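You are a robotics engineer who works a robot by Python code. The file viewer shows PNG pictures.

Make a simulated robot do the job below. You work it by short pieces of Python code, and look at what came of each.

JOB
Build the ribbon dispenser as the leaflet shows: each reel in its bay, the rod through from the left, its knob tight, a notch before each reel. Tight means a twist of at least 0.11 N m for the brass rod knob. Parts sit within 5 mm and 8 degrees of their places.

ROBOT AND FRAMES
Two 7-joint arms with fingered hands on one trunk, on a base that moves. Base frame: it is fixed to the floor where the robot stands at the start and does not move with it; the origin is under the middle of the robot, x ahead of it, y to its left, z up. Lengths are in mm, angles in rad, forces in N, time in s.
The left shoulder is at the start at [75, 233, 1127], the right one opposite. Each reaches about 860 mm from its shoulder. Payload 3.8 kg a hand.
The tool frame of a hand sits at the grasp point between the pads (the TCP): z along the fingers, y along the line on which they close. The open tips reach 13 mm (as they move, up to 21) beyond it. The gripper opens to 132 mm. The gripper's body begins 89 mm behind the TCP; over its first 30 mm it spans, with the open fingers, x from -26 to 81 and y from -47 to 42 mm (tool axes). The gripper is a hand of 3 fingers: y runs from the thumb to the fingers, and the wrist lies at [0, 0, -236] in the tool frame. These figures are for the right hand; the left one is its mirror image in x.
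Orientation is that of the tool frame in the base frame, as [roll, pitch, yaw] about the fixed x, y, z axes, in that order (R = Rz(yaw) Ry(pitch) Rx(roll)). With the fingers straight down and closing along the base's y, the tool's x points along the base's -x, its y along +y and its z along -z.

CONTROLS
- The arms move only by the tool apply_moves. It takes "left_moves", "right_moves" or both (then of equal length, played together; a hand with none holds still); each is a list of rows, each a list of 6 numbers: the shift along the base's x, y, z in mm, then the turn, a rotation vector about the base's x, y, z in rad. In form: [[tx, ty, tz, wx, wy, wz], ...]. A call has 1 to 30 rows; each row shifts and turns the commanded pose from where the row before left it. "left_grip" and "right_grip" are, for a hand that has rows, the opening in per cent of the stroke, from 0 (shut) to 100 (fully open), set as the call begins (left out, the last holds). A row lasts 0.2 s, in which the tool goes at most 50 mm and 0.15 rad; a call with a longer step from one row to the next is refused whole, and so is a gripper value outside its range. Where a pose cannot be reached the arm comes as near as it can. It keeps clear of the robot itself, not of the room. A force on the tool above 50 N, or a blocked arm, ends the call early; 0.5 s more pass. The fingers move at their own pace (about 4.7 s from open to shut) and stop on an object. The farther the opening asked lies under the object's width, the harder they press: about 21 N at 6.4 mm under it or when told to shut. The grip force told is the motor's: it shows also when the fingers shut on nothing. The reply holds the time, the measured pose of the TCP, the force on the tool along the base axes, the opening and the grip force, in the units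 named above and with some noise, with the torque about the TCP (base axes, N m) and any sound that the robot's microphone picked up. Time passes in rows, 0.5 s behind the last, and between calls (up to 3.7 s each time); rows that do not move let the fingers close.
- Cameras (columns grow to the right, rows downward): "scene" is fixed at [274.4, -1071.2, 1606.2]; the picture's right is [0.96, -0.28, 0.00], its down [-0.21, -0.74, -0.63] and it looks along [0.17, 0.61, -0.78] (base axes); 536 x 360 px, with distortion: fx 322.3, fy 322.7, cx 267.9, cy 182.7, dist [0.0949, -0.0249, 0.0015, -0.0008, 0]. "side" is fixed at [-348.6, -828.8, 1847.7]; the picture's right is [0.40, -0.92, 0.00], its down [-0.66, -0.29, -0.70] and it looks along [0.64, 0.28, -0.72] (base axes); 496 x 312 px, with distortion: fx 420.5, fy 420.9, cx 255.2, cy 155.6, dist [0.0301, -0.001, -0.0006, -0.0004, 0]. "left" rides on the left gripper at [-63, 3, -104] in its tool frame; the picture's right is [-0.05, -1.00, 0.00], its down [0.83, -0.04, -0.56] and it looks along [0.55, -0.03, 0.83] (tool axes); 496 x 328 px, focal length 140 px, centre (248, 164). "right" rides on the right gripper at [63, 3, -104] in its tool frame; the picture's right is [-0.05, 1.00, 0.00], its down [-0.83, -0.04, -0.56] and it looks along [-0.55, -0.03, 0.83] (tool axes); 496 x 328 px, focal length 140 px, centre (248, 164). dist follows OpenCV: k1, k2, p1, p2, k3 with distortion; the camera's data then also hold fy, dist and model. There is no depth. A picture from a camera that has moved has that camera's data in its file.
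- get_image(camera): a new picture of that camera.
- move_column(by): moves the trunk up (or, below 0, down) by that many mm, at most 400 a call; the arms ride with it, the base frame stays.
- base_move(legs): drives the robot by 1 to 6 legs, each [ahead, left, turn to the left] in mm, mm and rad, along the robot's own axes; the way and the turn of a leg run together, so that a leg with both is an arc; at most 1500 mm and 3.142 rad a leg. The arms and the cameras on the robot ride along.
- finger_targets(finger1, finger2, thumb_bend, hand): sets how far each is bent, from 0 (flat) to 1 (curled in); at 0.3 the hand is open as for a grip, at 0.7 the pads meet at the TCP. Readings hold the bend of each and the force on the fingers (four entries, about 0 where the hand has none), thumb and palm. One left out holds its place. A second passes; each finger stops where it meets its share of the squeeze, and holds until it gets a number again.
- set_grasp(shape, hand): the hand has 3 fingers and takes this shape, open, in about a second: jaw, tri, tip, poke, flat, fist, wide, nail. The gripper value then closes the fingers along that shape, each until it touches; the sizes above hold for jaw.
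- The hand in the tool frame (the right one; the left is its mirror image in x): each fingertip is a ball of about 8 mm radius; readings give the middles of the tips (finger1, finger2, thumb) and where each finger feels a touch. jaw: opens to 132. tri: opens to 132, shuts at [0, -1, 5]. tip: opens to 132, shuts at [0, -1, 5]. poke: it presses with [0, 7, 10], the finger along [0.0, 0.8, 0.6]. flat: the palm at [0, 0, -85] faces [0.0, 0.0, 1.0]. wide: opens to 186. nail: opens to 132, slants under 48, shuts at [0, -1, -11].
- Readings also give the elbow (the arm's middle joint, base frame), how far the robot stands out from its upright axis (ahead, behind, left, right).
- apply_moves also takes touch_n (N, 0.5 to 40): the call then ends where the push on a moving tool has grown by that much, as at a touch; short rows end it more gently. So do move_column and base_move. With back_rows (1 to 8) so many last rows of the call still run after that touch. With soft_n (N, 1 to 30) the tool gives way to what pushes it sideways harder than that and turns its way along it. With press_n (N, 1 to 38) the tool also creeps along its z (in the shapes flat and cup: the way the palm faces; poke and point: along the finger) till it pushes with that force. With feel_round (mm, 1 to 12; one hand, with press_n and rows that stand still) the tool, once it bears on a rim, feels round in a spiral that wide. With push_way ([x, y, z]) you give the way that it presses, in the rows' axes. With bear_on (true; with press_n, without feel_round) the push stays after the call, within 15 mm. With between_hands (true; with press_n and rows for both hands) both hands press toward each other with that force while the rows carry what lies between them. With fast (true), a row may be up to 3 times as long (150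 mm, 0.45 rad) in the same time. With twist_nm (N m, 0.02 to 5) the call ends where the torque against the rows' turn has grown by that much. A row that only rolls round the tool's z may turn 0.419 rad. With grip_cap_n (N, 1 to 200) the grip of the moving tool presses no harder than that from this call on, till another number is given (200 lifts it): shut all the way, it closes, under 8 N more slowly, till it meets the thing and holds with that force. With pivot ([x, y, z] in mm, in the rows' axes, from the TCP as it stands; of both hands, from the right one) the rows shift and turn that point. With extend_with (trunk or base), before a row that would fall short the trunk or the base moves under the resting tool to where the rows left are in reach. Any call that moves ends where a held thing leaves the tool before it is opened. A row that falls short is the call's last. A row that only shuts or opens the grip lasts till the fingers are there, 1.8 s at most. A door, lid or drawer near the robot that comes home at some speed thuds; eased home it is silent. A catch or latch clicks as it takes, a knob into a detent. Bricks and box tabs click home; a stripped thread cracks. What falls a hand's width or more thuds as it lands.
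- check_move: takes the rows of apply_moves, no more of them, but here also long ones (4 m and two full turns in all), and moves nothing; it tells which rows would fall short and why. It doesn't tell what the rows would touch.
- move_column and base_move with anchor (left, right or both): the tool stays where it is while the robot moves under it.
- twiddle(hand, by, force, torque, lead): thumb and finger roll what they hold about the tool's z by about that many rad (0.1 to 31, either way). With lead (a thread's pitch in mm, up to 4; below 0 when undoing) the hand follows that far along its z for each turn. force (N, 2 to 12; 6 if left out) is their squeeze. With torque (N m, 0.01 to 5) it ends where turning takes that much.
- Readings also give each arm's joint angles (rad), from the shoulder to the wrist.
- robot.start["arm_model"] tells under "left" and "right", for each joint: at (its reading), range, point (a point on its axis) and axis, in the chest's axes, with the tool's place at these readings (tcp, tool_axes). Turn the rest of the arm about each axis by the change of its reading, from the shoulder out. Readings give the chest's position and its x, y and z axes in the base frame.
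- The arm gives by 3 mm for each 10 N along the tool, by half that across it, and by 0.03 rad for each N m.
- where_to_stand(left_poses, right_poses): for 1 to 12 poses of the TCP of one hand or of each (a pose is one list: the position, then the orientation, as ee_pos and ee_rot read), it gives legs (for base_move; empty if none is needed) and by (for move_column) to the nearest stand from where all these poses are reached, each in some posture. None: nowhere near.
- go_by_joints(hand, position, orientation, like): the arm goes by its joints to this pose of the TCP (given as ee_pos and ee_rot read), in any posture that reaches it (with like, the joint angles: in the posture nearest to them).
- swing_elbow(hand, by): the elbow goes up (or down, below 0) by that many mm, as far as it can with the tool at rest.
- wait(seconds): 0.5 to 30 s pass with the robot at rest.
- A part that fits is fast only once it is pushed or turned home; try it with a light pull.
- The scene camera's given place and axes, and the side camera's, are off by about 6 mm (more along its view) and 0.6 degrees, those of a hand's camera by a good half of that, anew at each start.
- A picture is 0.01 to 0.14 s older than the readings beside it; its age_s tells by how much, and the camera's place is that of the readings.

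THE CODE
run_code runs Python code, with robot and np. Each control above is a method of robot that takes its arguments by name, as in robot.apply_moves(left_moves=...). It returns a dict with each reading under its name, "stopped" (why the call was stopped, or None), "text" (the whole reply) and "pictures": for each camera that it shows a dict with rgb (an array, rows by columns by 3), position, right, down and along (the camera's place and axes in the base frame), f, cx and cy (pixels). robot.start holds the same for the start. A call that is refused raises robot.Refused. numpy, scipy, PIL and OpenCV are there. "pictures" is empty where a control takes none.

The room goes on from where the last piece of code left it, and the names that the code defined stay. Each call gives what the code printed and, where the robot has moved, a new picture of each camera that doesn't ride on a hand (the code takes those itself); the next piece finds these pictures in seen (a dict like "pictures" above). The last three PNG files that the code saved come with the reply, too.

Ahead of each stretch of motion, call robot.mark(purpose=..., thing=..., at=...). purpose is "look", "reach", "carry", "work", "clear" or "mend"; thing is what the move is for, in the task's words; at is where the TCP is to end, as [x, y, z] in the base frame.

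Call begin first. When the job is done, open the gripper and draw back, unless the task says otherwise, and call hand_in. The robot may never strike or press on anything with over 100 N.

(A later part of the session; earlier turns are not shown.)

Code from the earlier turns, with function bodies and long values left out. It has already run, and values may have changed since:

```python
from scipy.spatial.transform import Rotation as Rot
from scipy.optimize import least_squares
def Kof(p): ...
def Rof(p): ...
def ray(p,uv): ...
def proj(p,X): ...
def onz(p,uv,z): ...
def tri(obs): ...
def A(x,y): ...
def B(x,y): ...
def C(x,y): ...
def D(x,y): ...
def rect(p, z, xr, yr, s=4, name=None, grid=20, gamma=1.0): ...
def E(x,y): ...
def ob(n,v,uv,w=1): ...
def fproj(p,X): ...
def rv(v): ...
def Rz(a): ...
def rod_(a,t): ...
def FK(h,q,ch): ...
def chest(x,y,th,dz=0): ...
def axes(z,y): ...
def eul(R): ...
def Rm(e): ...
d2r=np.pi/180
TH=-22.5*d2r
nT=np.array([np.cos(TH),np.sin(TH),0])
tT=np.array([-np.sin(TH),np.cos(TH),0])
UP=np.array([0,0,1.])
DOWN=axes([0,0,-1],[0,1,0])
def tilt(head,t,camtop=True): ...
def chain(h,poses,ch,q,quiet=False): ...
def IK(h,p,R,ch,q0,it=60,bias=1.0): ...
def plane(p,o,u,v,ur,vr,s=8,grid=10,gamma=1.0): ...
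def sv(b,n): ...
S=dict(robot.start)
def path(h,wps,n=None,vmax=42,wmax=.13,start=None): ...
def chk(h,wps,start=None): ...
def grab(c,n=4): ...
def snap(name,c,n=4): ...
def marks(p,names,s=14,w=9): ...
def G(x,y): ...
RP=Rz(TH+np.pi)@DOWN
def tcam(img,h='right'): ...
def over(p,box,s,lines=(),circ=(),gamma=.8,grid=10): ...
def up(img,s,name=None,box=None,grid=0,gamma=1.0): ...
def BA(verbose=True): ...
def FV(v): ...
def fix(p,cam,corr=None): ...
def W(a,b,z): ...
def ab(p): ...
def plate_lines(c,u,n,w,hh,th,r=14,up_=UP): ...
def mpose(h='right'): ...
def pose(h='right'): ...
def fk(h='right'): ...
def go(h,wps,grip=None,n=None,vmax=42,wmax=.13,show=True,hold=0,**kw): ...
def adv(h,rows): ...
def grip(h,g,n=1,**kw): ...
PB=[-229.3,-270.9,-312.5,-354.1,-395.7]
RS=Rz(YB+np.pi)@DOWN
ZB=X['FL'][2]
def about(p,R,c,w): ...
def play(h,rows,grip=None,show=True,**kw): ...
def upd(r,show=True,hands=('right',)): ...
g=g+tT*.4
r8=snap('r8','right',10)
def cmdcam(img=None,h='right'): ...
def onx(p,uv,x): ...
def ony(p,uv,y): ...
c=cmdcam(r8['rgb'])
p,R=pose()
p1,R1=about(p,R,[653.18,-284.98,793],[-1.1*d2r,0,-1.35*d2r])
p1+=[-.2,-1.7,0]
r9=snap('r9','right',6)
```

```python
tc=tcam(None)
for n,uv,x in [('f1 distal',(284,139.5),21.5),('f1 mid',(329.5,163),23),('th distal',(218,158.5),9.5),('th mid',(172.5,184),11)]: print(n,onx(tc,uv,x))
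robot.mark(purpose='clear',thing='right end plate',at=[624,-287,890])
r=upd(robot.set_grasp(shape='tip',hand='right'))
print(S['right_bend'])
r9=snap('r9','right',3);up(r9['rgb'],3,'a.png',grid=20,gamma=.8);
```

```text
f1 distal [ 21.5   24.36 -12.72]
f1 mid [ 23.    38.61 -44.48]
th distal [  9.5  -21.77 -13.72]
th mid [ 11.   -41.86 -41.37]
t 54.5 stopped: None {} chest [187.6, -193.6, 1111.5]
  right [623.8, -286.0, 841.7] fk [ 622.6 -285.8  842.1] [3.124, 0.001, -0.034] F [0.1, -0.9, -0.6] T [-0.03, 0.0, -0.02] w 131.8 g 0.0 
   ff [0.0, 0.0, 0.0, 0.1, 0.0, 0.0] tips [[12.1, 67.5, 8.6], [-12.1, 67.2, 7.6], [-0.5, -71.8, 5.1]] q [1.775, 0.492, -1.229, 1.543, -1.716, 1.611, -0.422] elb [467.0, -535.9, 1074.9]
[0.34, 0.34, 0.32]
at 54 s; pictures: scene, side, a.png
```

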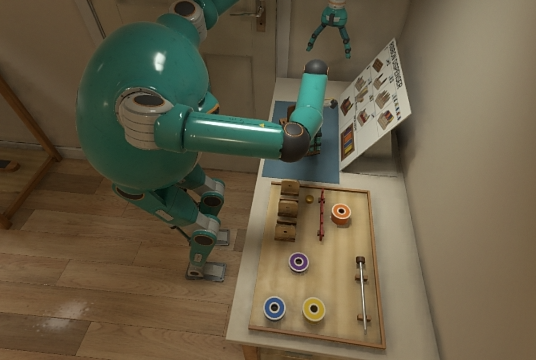

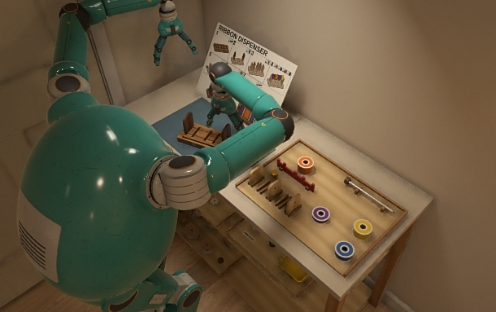

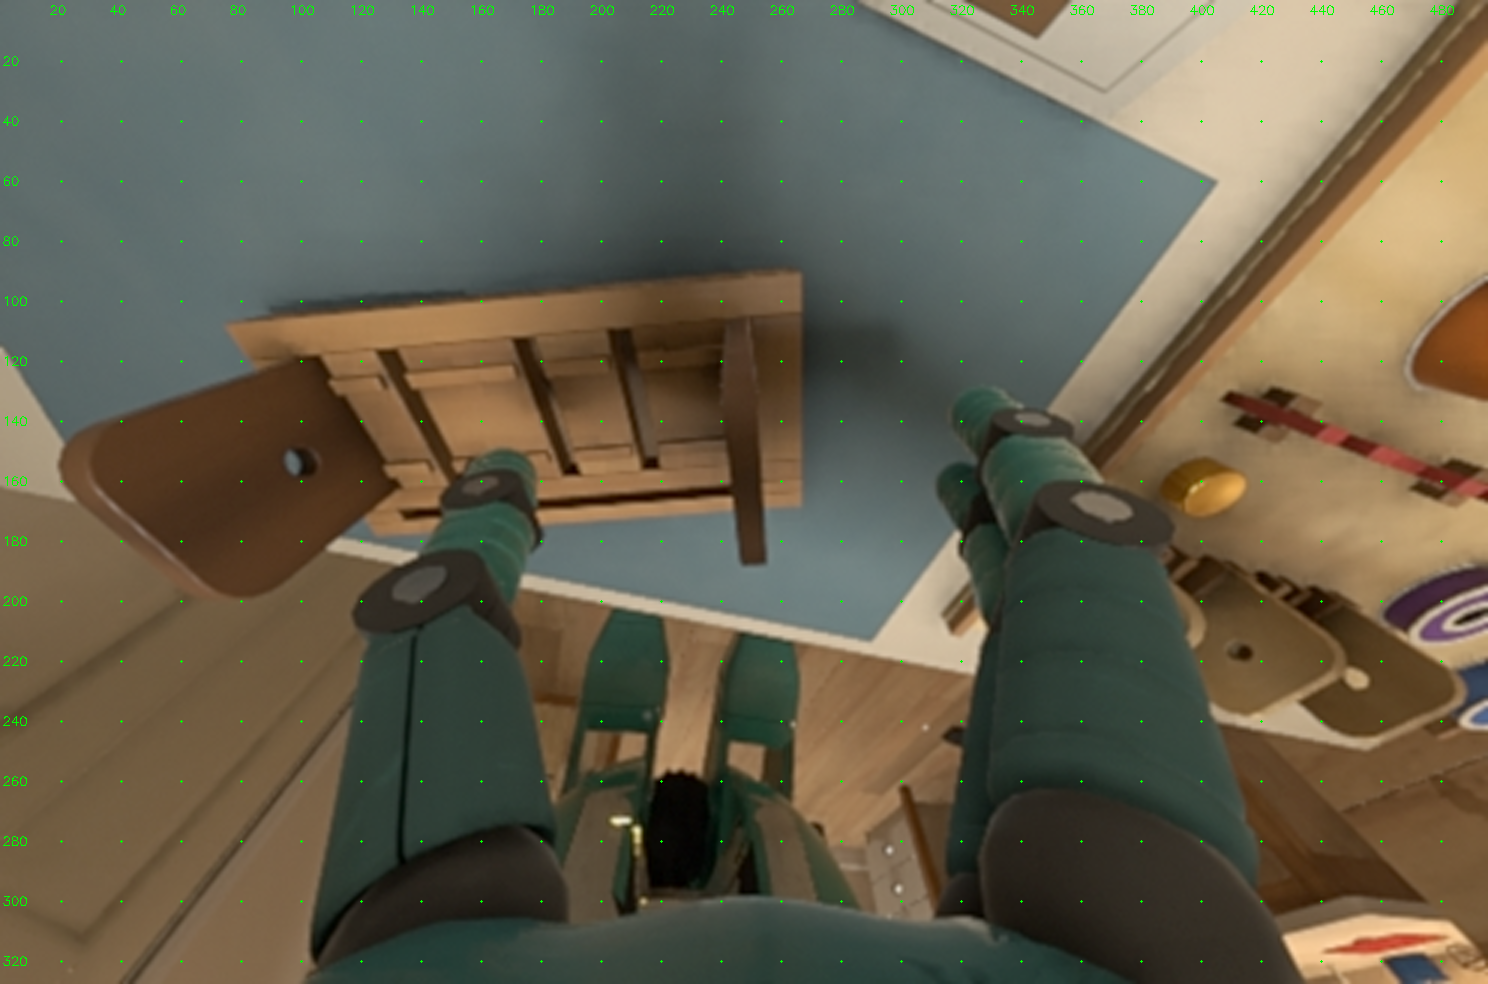

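```python
PHI=9.9
RD=tilt(-90-22.5+PHI,0); RDS=tilt(-90-.45+PHI,0)
def tcp_for(c,R,off): return np.array(c,float)-R@np.array(off,float)
g=tcp_for(W(115.3,PB[0],816),RD,[-6,-.3,5]);print(g)
robot.mark(purpose='reach',thing='first light divider',at=g.tolist())
p,R=pose()
go('right',[(p+UP*40,R),(g+UP*70,RD),(g+UP*36,RD)],grip=55)
r10=snap('r10','right',4)
c=cmdcam(r10['rgb'])
L=[]
for i in(0,2,4): L+=plate_lines(W(115.3,PB[i],769),nT,tT,56.5,68,8)
sv(over(c,(130,30,360,220),6,L,gamma=.7),'a.png')
```

```text
[ 502.21 -462.67  821.  ]
t 58.4 stopped: None {} chest [187.6, -193.6, 1111.5]
  right [501.1, -462.1, 857.8] fk [ 500.7 -462.3  856.3] [3.137, 0.001, -1.792] F [-0.3, -0.9, -0.8] T [0.04, -0.02, 0.0] w 73.0 g 0.1 
   ff [0.0, 0.0, 0.0, 0.1, 0.0, 0.0] tips [[11.9, 44.0, 5.6], [-11.7, 44.3, 5.3], [0.0, -46.0, 4.0]] q [1.499, 1.133, -1.044, 2.164, -1.649, 1.614, 1.276] elb [333.4, -706.1, 1083.0]
   cmd [ 502.21 -462.67  857.  ]
at 58 s; pictures: scene, side, a.png
```

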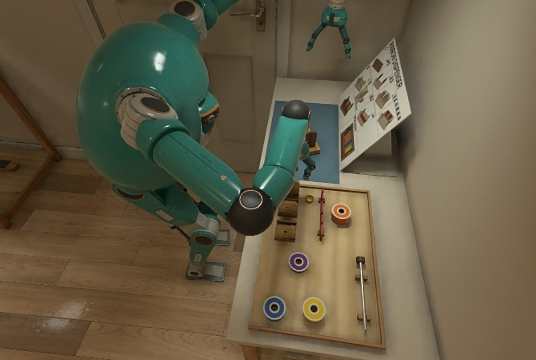

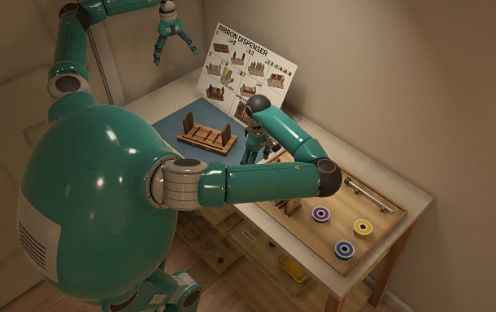

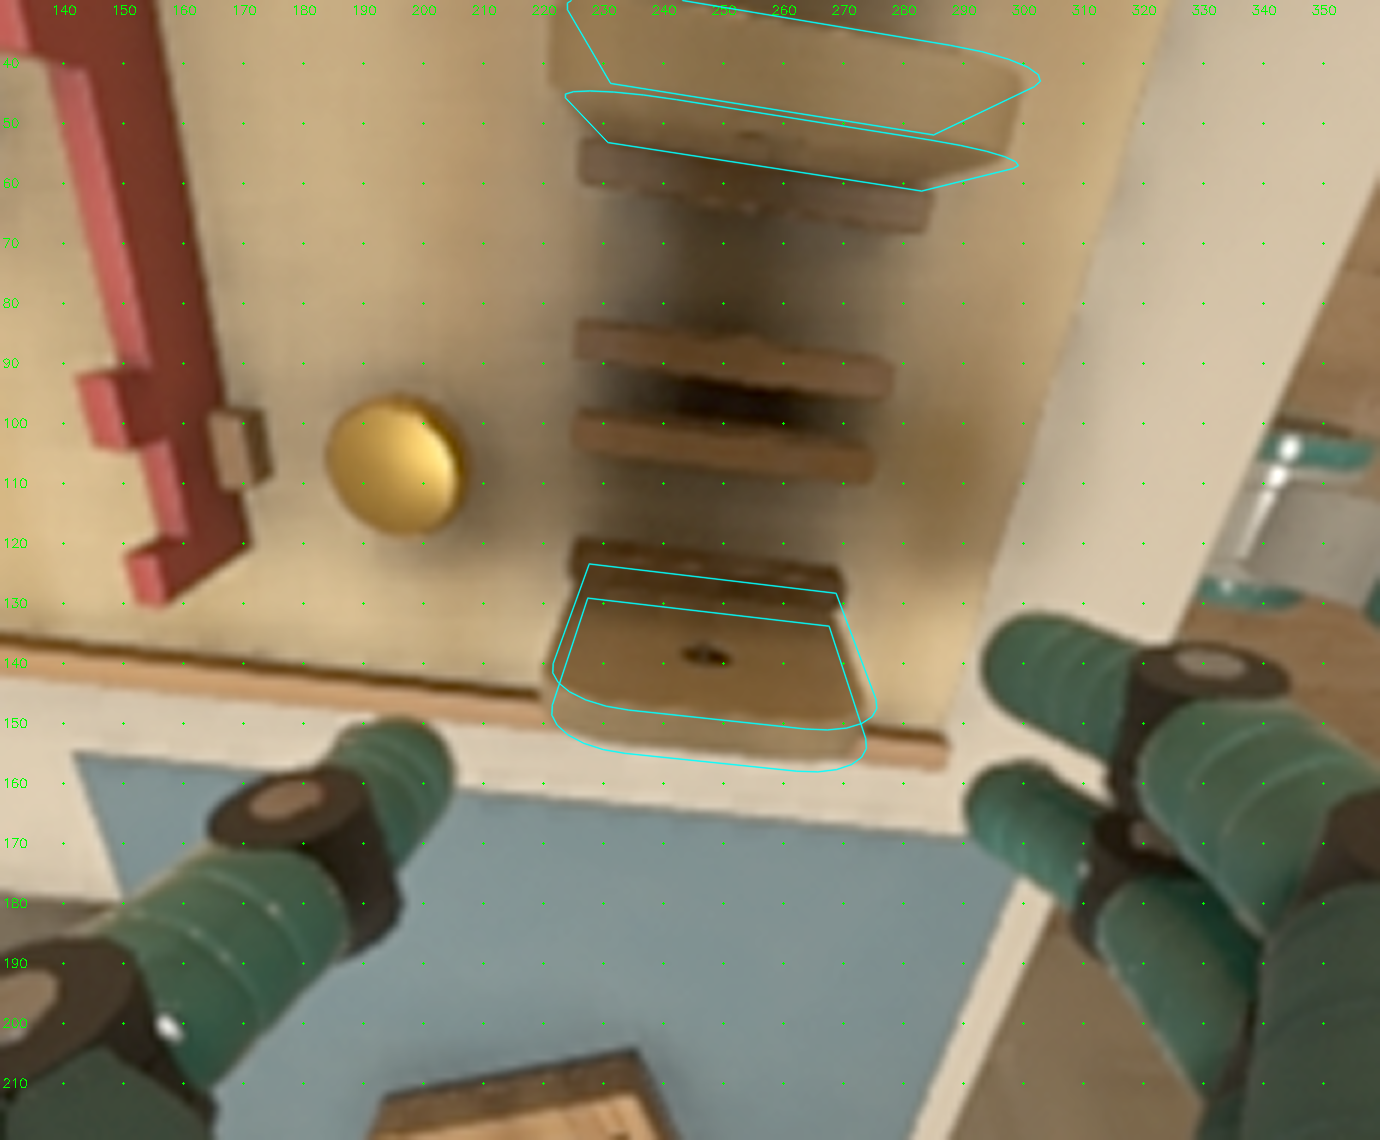

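```python
g=g+nT*1.1-UP*1
go('right',[(g,RD)],vmax=16,show=False)
grip('right',37,n=7)
r11=snap('r11','right',6)
c=cmdcam(r11['rgb'])
sv(over(c,(160,90,340,210),8,plate_lines(W(116.6,PB[0],768),nT,tT,56.5,67,8),gamma=.7),'a.png')
```

```text
t 61.8 stopped: None {'left_mean force': [0.27, 0.06, -0.14], 'right_mean force': [0.04, 0.05, 0.21], 'right_touch': [None, [-9.7, 29.8, 5.2], [-1.4, -26.4, 3.7]]} chest [187.6, -193.6, 1111.5]
  right [502.6, -461.1, 820.8] fk [ 501.9 -463.   819.6] [3.135, 0.001, -1.79] F [-0.2, 0.1, 0.3] T [-0.02, 0.02, -0.02] w 50.0 g 3.3 
   ff [0.0, 3.5, 0.0, 0.0, 3.4, 0.1] tips [[12.9, 29.2, 5.3], [-11.9, 35.7, 5.0], [-0.5, -33.2, 4.3]] q [1.436, 1.107, -1.086, 2.143, -1.742, 1.567, 1.262] elb [323.4, -705.8, 1063.1]
   cmd [ 503.23 -463.09  820.  ]
at 62 s; pictures: scene, side, a.png
```

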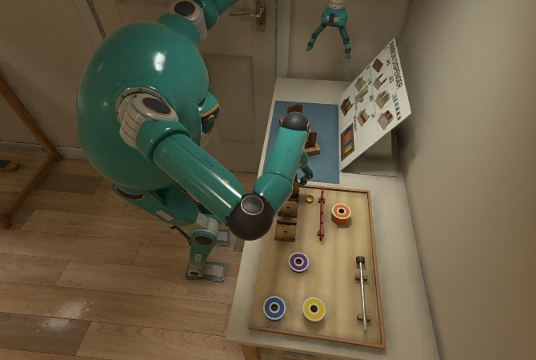

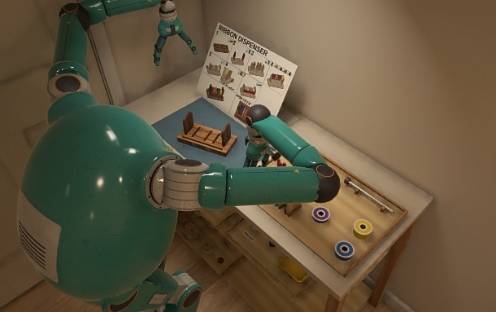

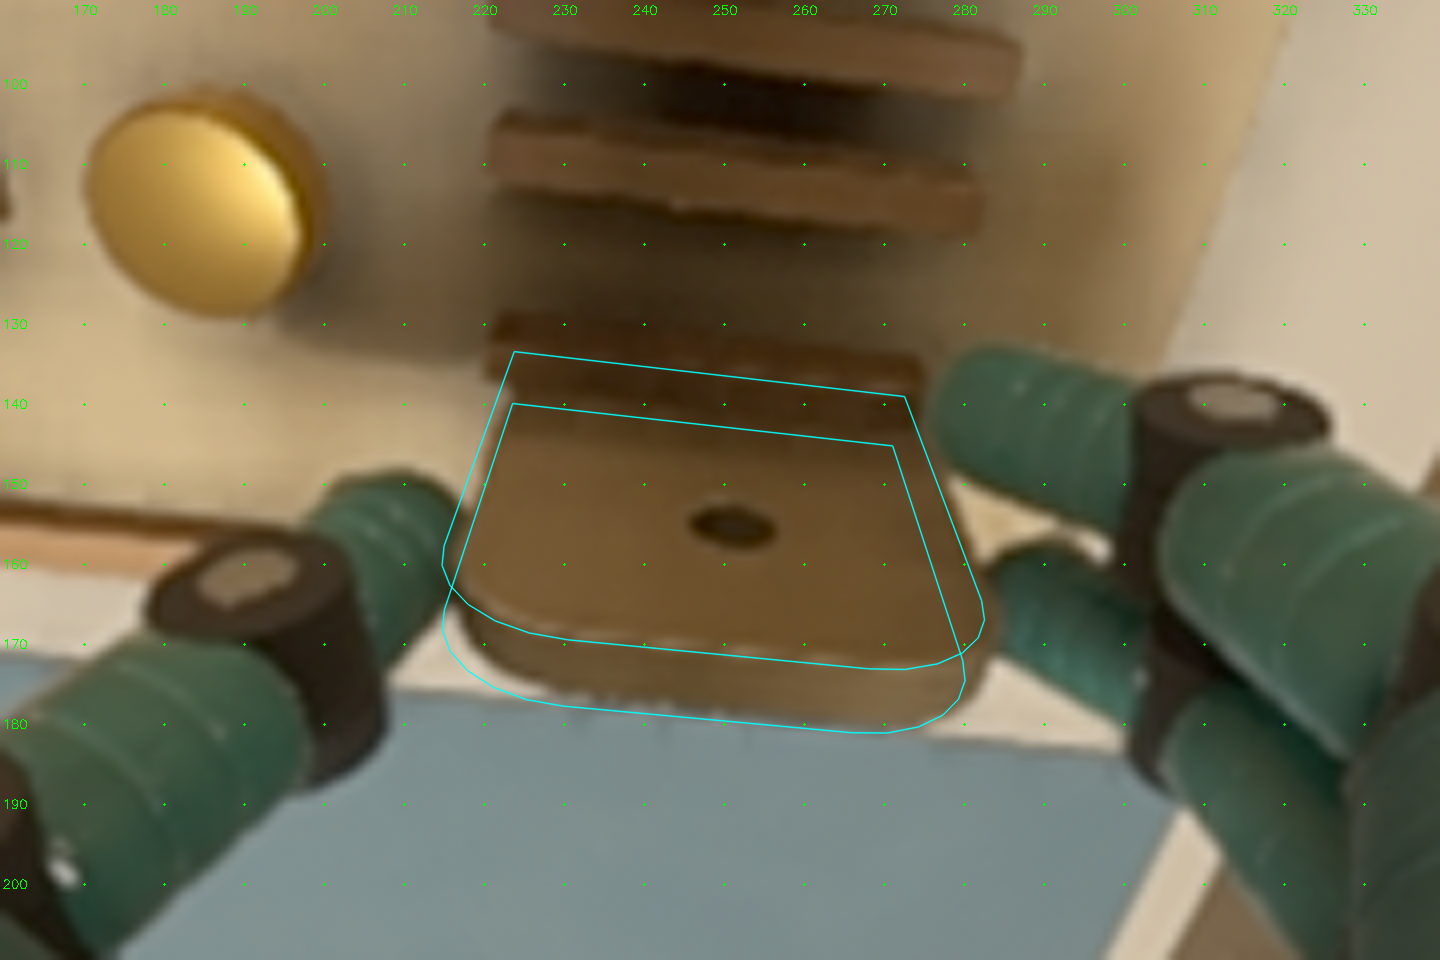

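```python
grip('right',31,n=4)
robot.mark(purpose='carry',thing='first divider to the second slot',at=[624,-165,821])
go('right',[(g+UP*28,RD)],vmax=12)
r12=snap('r12','right',6)
c=cmdcam(r12['rgb'])
sv(over(c,(160,90,340,210),8,plate_lines(W(115,PB[0],768+28),nT,tT,56.5,67,8),gamma=.7),'a.png')
```

```text
t 63.2 stopped: None {'left_mean force': [0.1, -0.08, -0.03], 'right_mean force': [0.46, 0.02, 0.53], 'right_touch': [None, [-11.0, 34.2, 5.8], [0.0, -24.3, 3.0]]} chest [187.6, -193.6, 1111.5]
  right [502.7, -461.1, 821.0] fk [ 502.  -462.6  820.2] [3.135, 0.001, -1.79] F [-0.2, 0.2, 1.2] T [0.01, 0.01, -0.05] w 45.3 g 13.9 
   ff [0.0, 11.5, 0.0, 0.0, 11.9, 0.0] tips [[12.3, 19.6, 2.6], [-11.4, 38.5, 6.0], [0.6, -29.8, 3.6]] q [1.436, 1.107, -1.084, 2.143, -1.74, 1.567, 1.262] elb [323.4, -705.8, 1063.1]
   cmd [ 503.23 -463.09  820.  ]
t 64.3 stopped: None {'right_touch': [None, [-10.5, 32.5, 5.6], [-0.9, -24.4, 3.8]]} chest [187.7, -193.6, 1111.5]
  right [502.2, -462.9, 848.0] fk [ 501.7 -463.5  847.2] [3.137, 0.001, -1.79] F [0.3, 0.3, -0.6] T [0.01, 0.0, -0.04] w 45.4 g 14.1 
   ff [0.0, 11.8, 0.0, 0.0, 11.7, 0.0] tips [[12.3, 19.6, 2.6], [-11.8, 37.5, 6.9], [0.6, -29.8, 3.6]] q [1.491, 1.133, -1.065, 2.159, -1.67, 1.593, 1.269] elb [328.9, -705.7, 1081.5]
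   cmd [ 503.23 -463.09  848.  ]
at 64 s; pictures: scene, side, a.png
```

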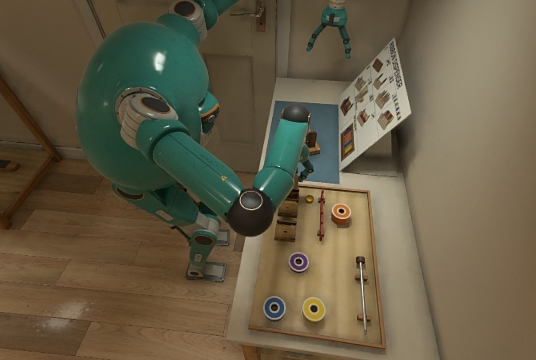

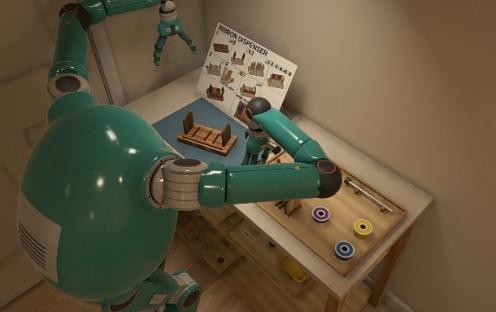

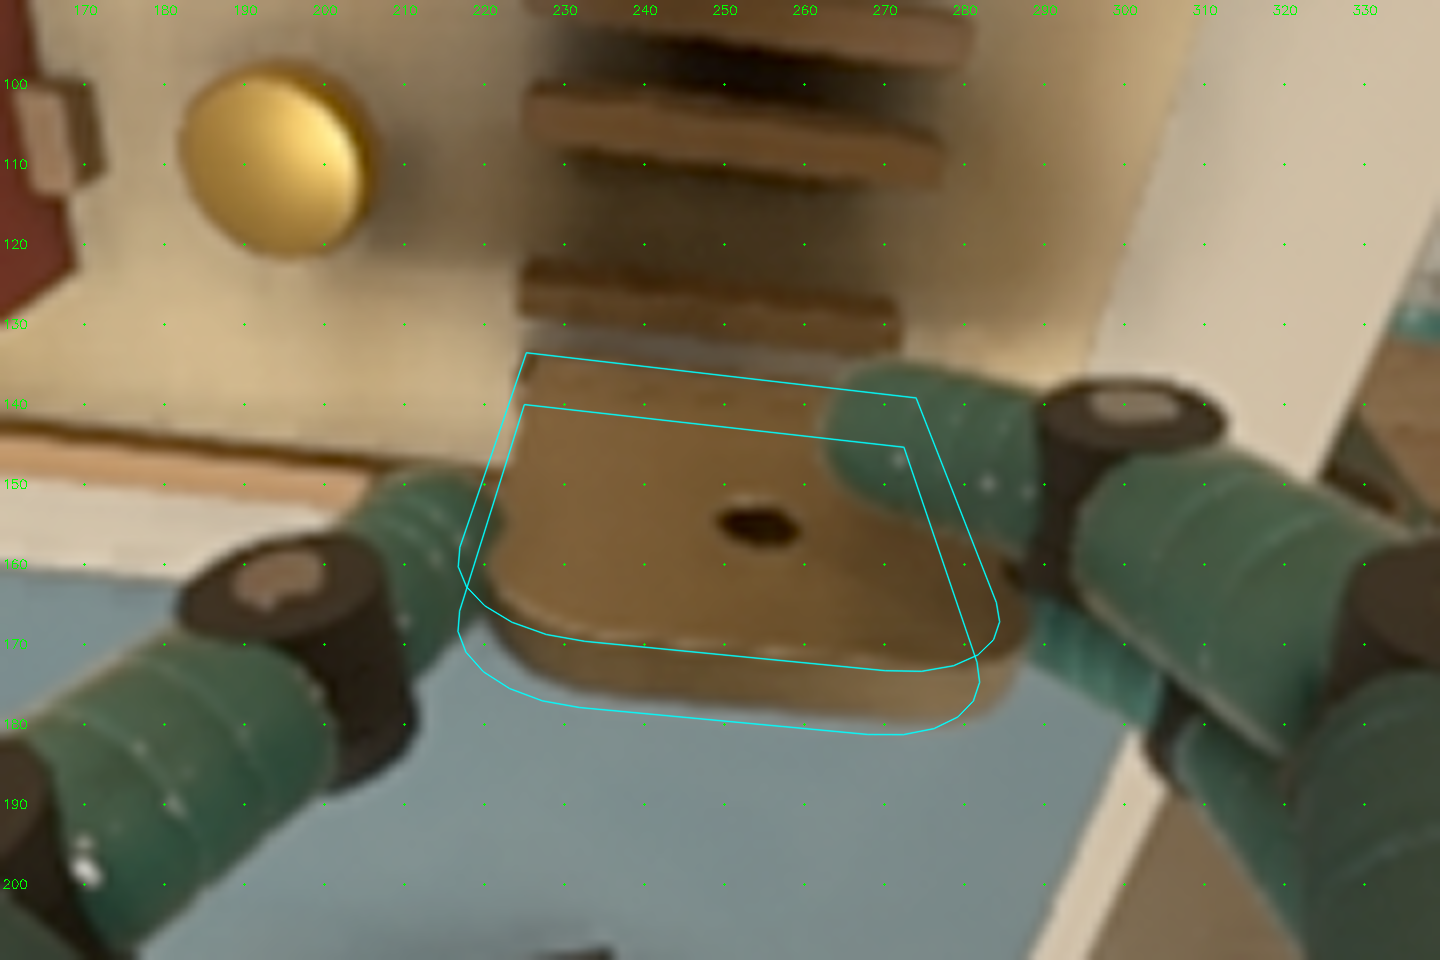

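```python
SL=[np.array([624.6,-129.8,ZB]),np.array([624.4,-158.8,ZB]),np.array([624.1,-209.3,ZB]),np.array([623.9,-244.4,ZB]),np.array([623.7,-287,ZB])]
h1=tcp_for(SL[1]+UP*14,RDS,[-6.3,2,51]);print(h1)
go('right',[([545,-400,920],tilt(-95,0)),([618,-200,925],RDS),(h1+UP*45,RDS),(h1,RDS)],vmax=32)
r13=snap('r13','right',8);l13=grab('left',6)
def lcam(p):
    q=FV('l2');q['rgb']=p['rgb'];return q
sv(up(r13['rgb'],12,None,(195,100,310,195),5,gamma=.7),'a.png')
s5=snap('s5','side',4);c5=snap('c5','scene',4)
sv(np.hstack([plane(p,[0,y,0],[1,0,0],UP,(570,680),(770,900),4.5,10,.6) for p,y in((s5,-163),(c5,-163),(lcam(l13),-155))]),'b.png')
```

```text
[ 627.41 -164.69  848.94]
t 67.7 stopped: None {'right_touch': [None, [-10.9, 32.8, 6.6], [-0.1, -24.0, 3.9]]} chest [187.7, -193.6, 1111.5]
  right [628.1, -165.0, 848.5] fk [ 627.4 -164.5  847.1] [-3.14, 0.002, -1.406] F [-0.1, -0.2, -0.2] T [0.0, 0.02, -0.02] w 45.3 g 13.8 
   ff [0.0, 11.7, 0.1, 0.0, 11.7, 0.0] tips [[12.3, 19.6, 2.6], [-11.8, 37.5, 6.9], [0.6, -29.8, 3.6]] q [1.878, 0.164, -1.237, 1.25, -1.717, 1.597, 1.002] elb [486.1, -425.8, 1082.4]
   cmd [ 627.41 -164.69  848.94]
at 68 s; pictures: scene, side, a.png, b.png
```

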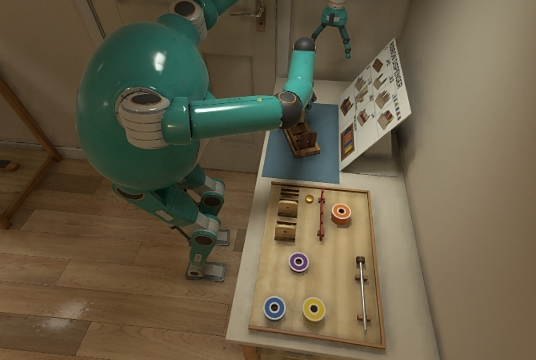

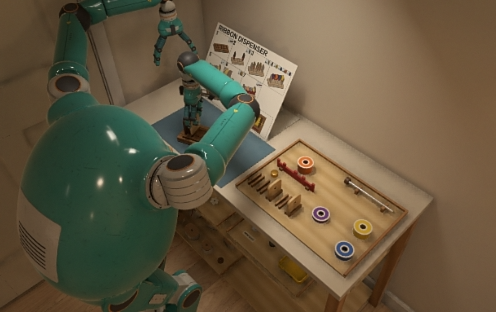

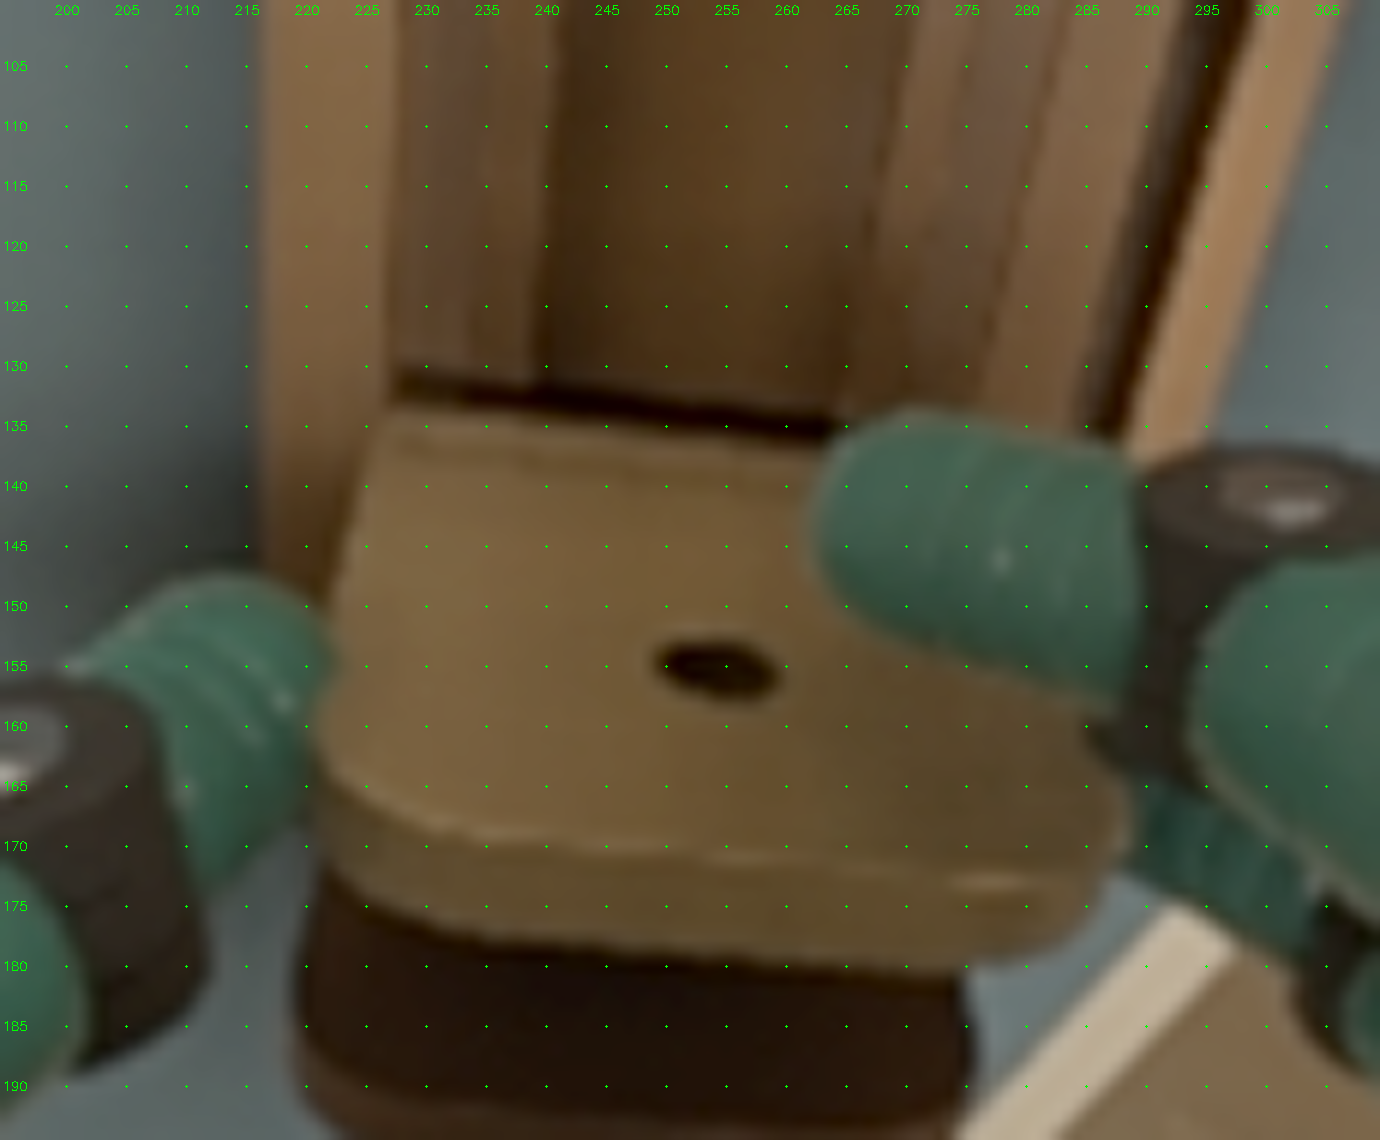

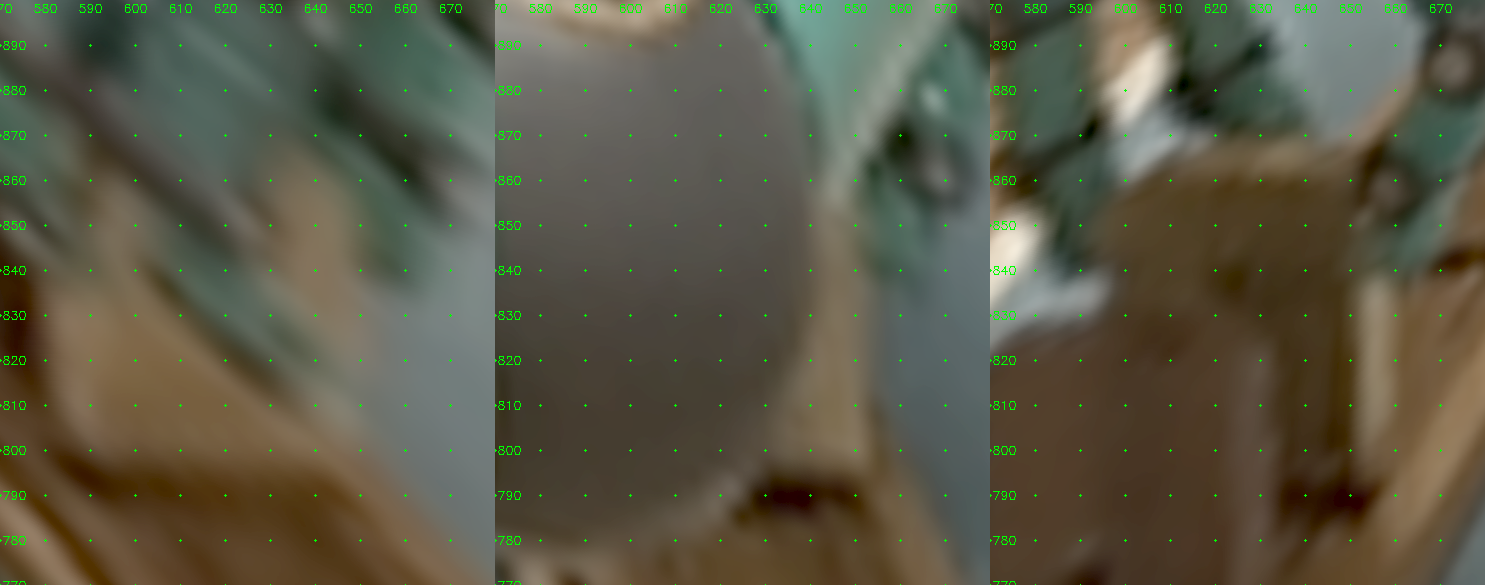

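```python
def seg_d(uv,P):
    P=np.array(P);a=P[:-1];d=P[1:]-a;t=np.clip(((uv-a)*d).sum(1)/np.maximum((d*d).sum(1),1e-9),0,1);e=uv-(a+t[:,None]*d);n=np.linalg.norm(e,axis=1);i=n.argmin()
    return n[i]*np.sign(d[i,0]*e[i,1]-d[i,1]*e[i,0])
def fitdiv(c,f,zb,c0):
    def mod(x):
        R=rv(x[3:6]*d2r);o=c0+x[:3];w,hh,hz=x[6:9]
        return o,R,w,hh,hz,plate_lines(o,R[:,0],R[:,1],w,hh,8,14,R[:,2])
    def res(x):
        o,R,w,hh,hz,L=mod(x);r=[]
        r+=list(fproj(c,o+R@[w/2,-4,0])-f['corner']);r+=list(fproj(c,o+R@[0,-4,hz])-f['hole'])
        for k,l in zip(('R','L'),L): r+=[seg_d(np.array(uv,float),fproj(c,np.array(l))) for uv in f[k]]
        return np.r_[np.array(r)/.25,(o[2]-zb)/.6,(w-57)/.5,(hh-66)/1,(hz-43)/1]
    s=least_squares(res,np.r_[np.zeros(6),57,66,43]);o,R,w,hh,hz,L=mod(s.x)
    print('bottom',o,'rot deg',s.x[3:6],'dims',s.x[6:],'cost %.1f'%s.cost);return o,R,w,L
c=cmdcam(r13['rgb'])
f=dict(corner=(226.4,133.2),hole=(254.2,155.3),R=[(262,136.6),(244,134.9),(235,169.2),(275,172.8),(222.3,148),(288.6,167),(220.6,160)],L=[(235,177.7),(272,180.3)])
o,Rp,w,L=fitdiv(c,f,848.5-51.1,SL[1]+UP*14)
print('slot corner',onz(c,(227.2,130.2),ZB),'edge',onz(c,(262,134.1),ZB),'near line',onz(c,(276.3,132),ZB),onz(c,(281.8,104),ZB),'far line',onz(c,(227.8,104),ZB))
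sv(over(c,(195,100,310,195),10,L,gamma=.7,grid=5),'a.png')
sv(plane(c,[0,0,ZB],[0,-1,0],[1,0,0],(120,300),(555,680),6,10,.8),'b.png')
```

```text
bottom [ 623.97 -159.99  797.56] rot deg [-0.58 -2.11 -0.41] dims [57.24 66.18 43.17] cost 2.9
slot corner [ 653.21 -161.96  783.94] edge [ 610.29 -161.93  783.94] near line [ 593.36 -166.64  783.94] [ 594.71 -198.84  783.94] far line [ 653.6  -191.99  783.94]
at 68 s; pictures: a.png, b.png
```

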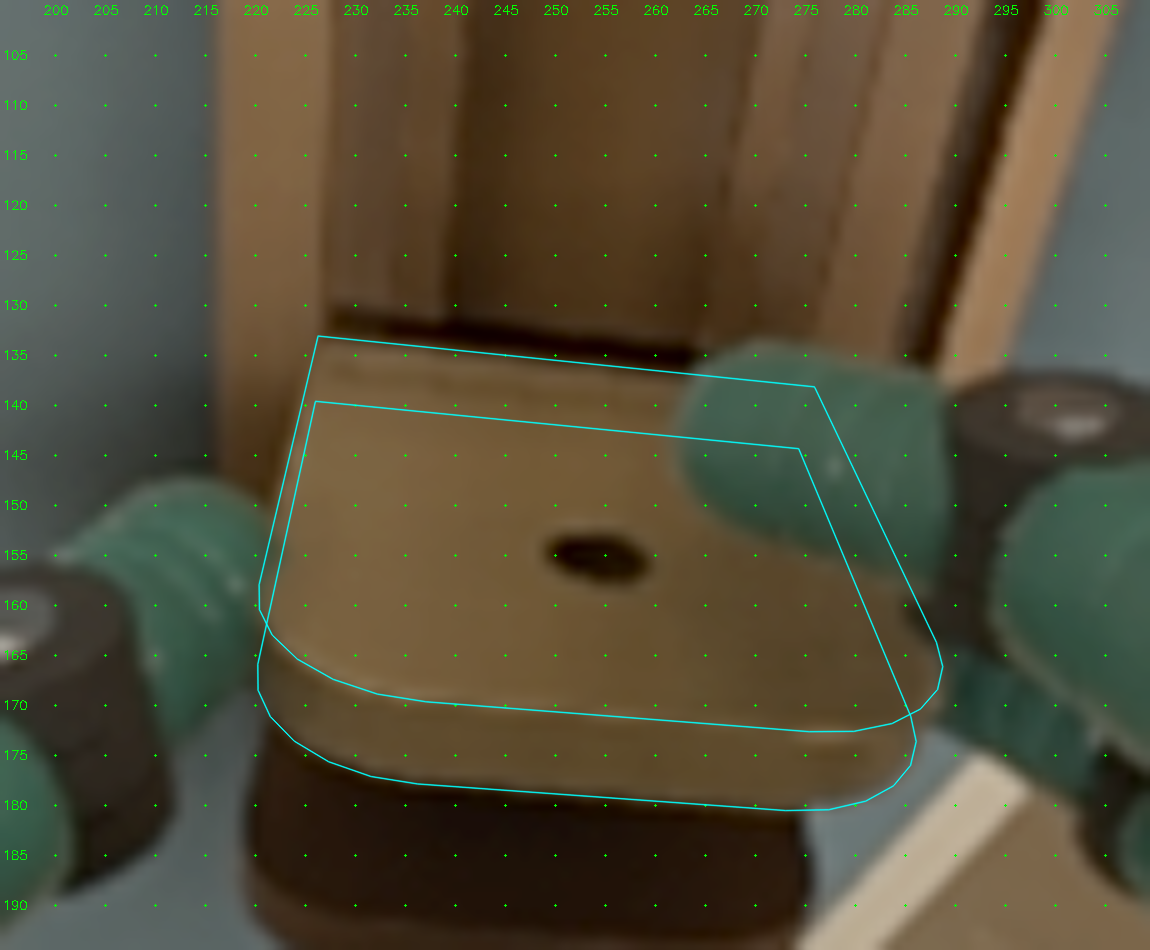

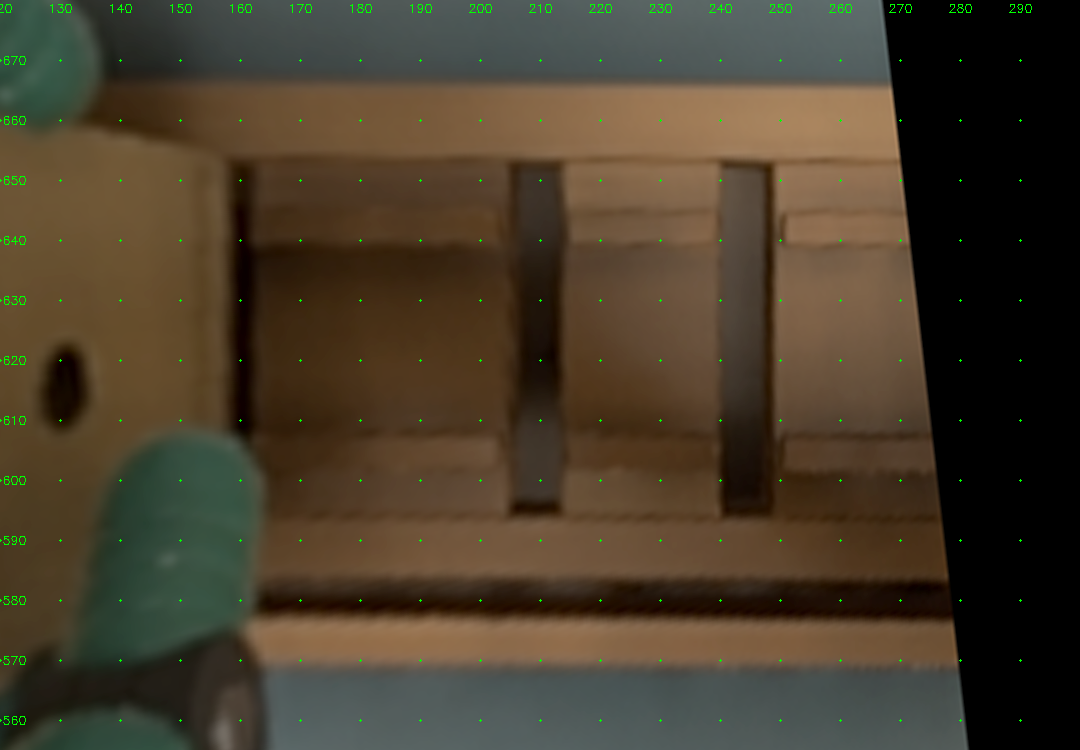

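```python
def insert_div(o,Rp,tgt):
    p,R=pose();p1,R1=about(p,R,o,Rot.from_matrix(Rz(-.35*d2r)@Rp.T).as_rotvec());p1[:2]+=np.array(tgt)-o[:2];dz=o[2]-ZB;print(p1,'rim at',p1[2]-dz)
    return go('right',[(p1-UP*(dz-5),R1),(p1-UP*(dz+18),R1)],vmax=2.8,wmax=.015,touch_n=3)
insert_div(o,Rp,[624.0,-158.4])
r14=snap('r14','right',6)
sv(up(r14['rgb'],9,None,(195,100,310,195),5,gamma=.7),'a.png')
```

```text
[ 629.33 -163.61  848.73] rim at 835.1111939950729
t 69.8 stopped: stopped in row 8 (right hand): the force on the tool changed by as much as was asked; the commanded pose now lies on the row's line, as far along as the tool got {'right_touch': [None, [-10.6, 32.8, 5.9], [-1.0, -23.5, 4.3]]} chest [187.6, -193.6, 1111.5]
  right [627.9, -162.6, 835.2] fk [ 628.5 -163.5  834.9] [3.109, 0.015, -1.41] F [-0.7, 0.1, -0.3] T [-0.02, 0.03, 0.01] w 45.4 g 14.3 
   ff [0.0, 11.8, 0.1, 0.1, 11.9, 0.0] tips [[12.3, 19.6, 2.6], [-11.8, 37.5, 6.9], [0.6, -29.8, 3.6]] q [1.861, 0.145, -1.241, 1.196, -1.703, 1.587, 0.965] elb [484.7, -419.5, 1075.1]
   cmd [ 629.33 -163.61  835.1 ]
at 70 s; pictures: scene, side, a.png
```

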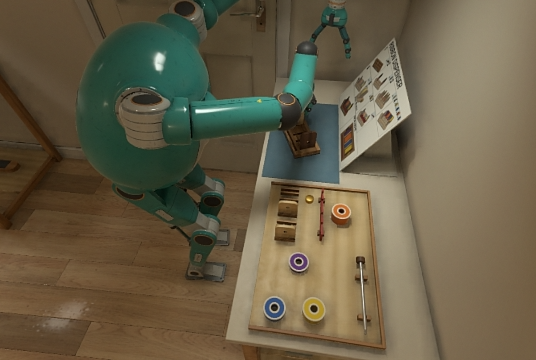

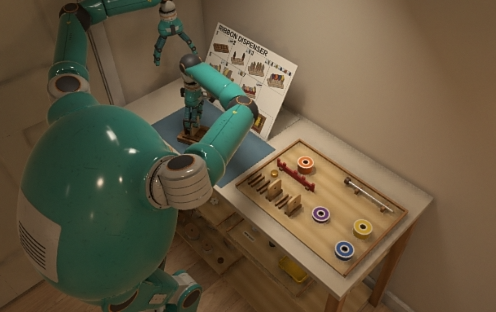

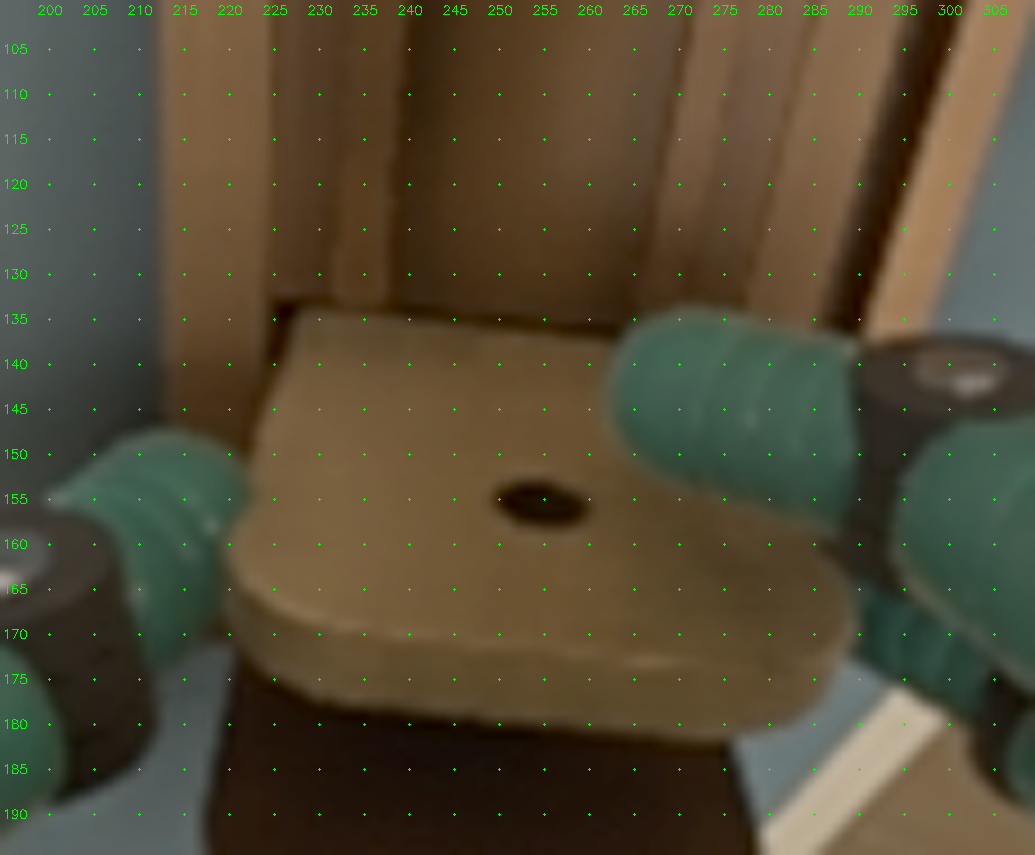

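```python
r14=snap('r14','right',12);c=cmdcam(r14['rgb'])
f=dict(corner=(227.6,133.6),hole=(254.7,155.6),R=[(262,137.4),(244,135.4),(235,169.6),(275,173.8),(222.8,148),(289.6,168),(220.2,161)],L=[(235,178.3),(272,181.8)])
o,Rp,w,L=fitdiv(c,f,784.3,SL[1])
print('slot corner',onz(c,(224.6,132.4),ZB),'edge',onz(c,(262,136),ZB),'near line',onz(c,(277.3,132),ZB),onz(c,(283.5,104),ZB),'far line',onz(c,(225,104),ZB))
sv(np.hstack([over(c,(205,115,300,190),9,L,gamma=.7,grid=5),up(c['rgb'],27,None,(218,123,243,148),5,gamma=.6)]),'a.png')
```

```text
bottom [ 622.53 -158.08  784.8 ] rot deg [ 0.69  1.7  -0.81] dims [57.51 67.06 43.2 ] cost 2.5
slot corner [ 654.5  -163.43  783.94] edge [ 611.99 -163.29  783.94] near line [ 595.53 -169.75  783.94] [ 596.14 -199.56  783.94] far line [ 654.7  -193.38  783.94]
at 70 s; pictures: a.png
```

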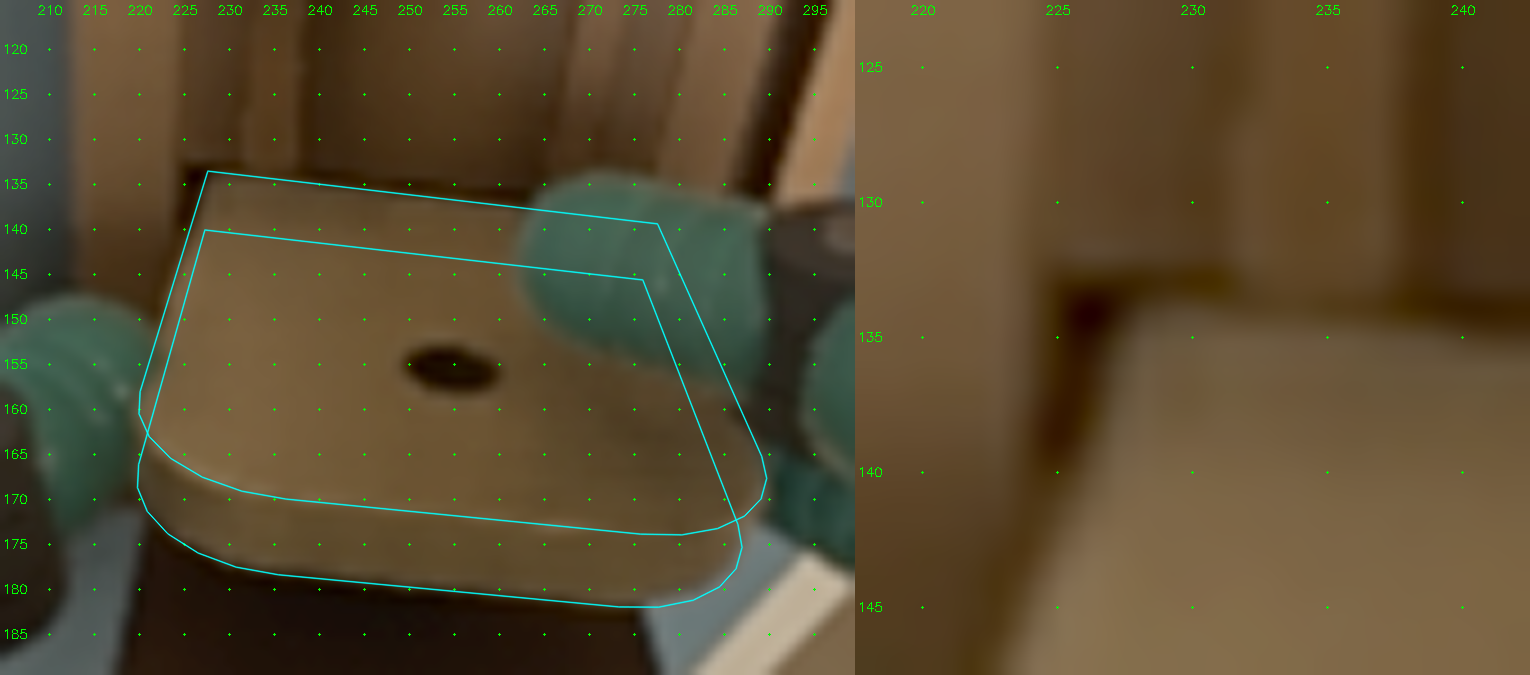

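```python
p,R=pose();p1,R1=about(p,R,o,np.array([-.3,-1.4,.5])*d2r);p1+=[2.7,-.7,0]
go('right',[(p1+UP*1.2,R1),(p1-UP*19,R1)],vmax=2.2,wmax=.012,touch_n=3)
r14=snap('r14','right',6)
sv(up(r14['rgb'],9,None,(195,100,310,195),5,gamma=.7),'a.png')
```

```text
t 73.0 stopped: stopped in row 13 (right hand): the force on the tool changed by as much as was asked; the commanded pose now lies on the row's line, as far along as the tool got {'right_touch': [None, [-11.3, 32.8, 6.3], [-0.9, -23.6, 4.2]]} chest [187.6, -193.6, 1111.5]
  right [631.6, -163.0, 821.3] fk [ 630.6 -163.9  819.9] [3.124, 0.008, -1.398] F [-0.7, 0.2, -0.2] T [0.01, 0.02, -0.02] w 45.2 g 14.5 
   ff [0.0, 12.5, 0.0, 0.1, 11.7, 0.1] tips [[12.3, 19.6, 2.6], [-11.8, 37.5, 6.9], [0.6, -29.8, 3.6]] q [1.843, 0.138, -1.264, 1.192, -1.73, 1.559, 0.956] elb [484.4, -421.4, 1066.1]
   cmd [ 630.85 -164.    820.61]
at 73 s; pictures: scene, side, a.png
```

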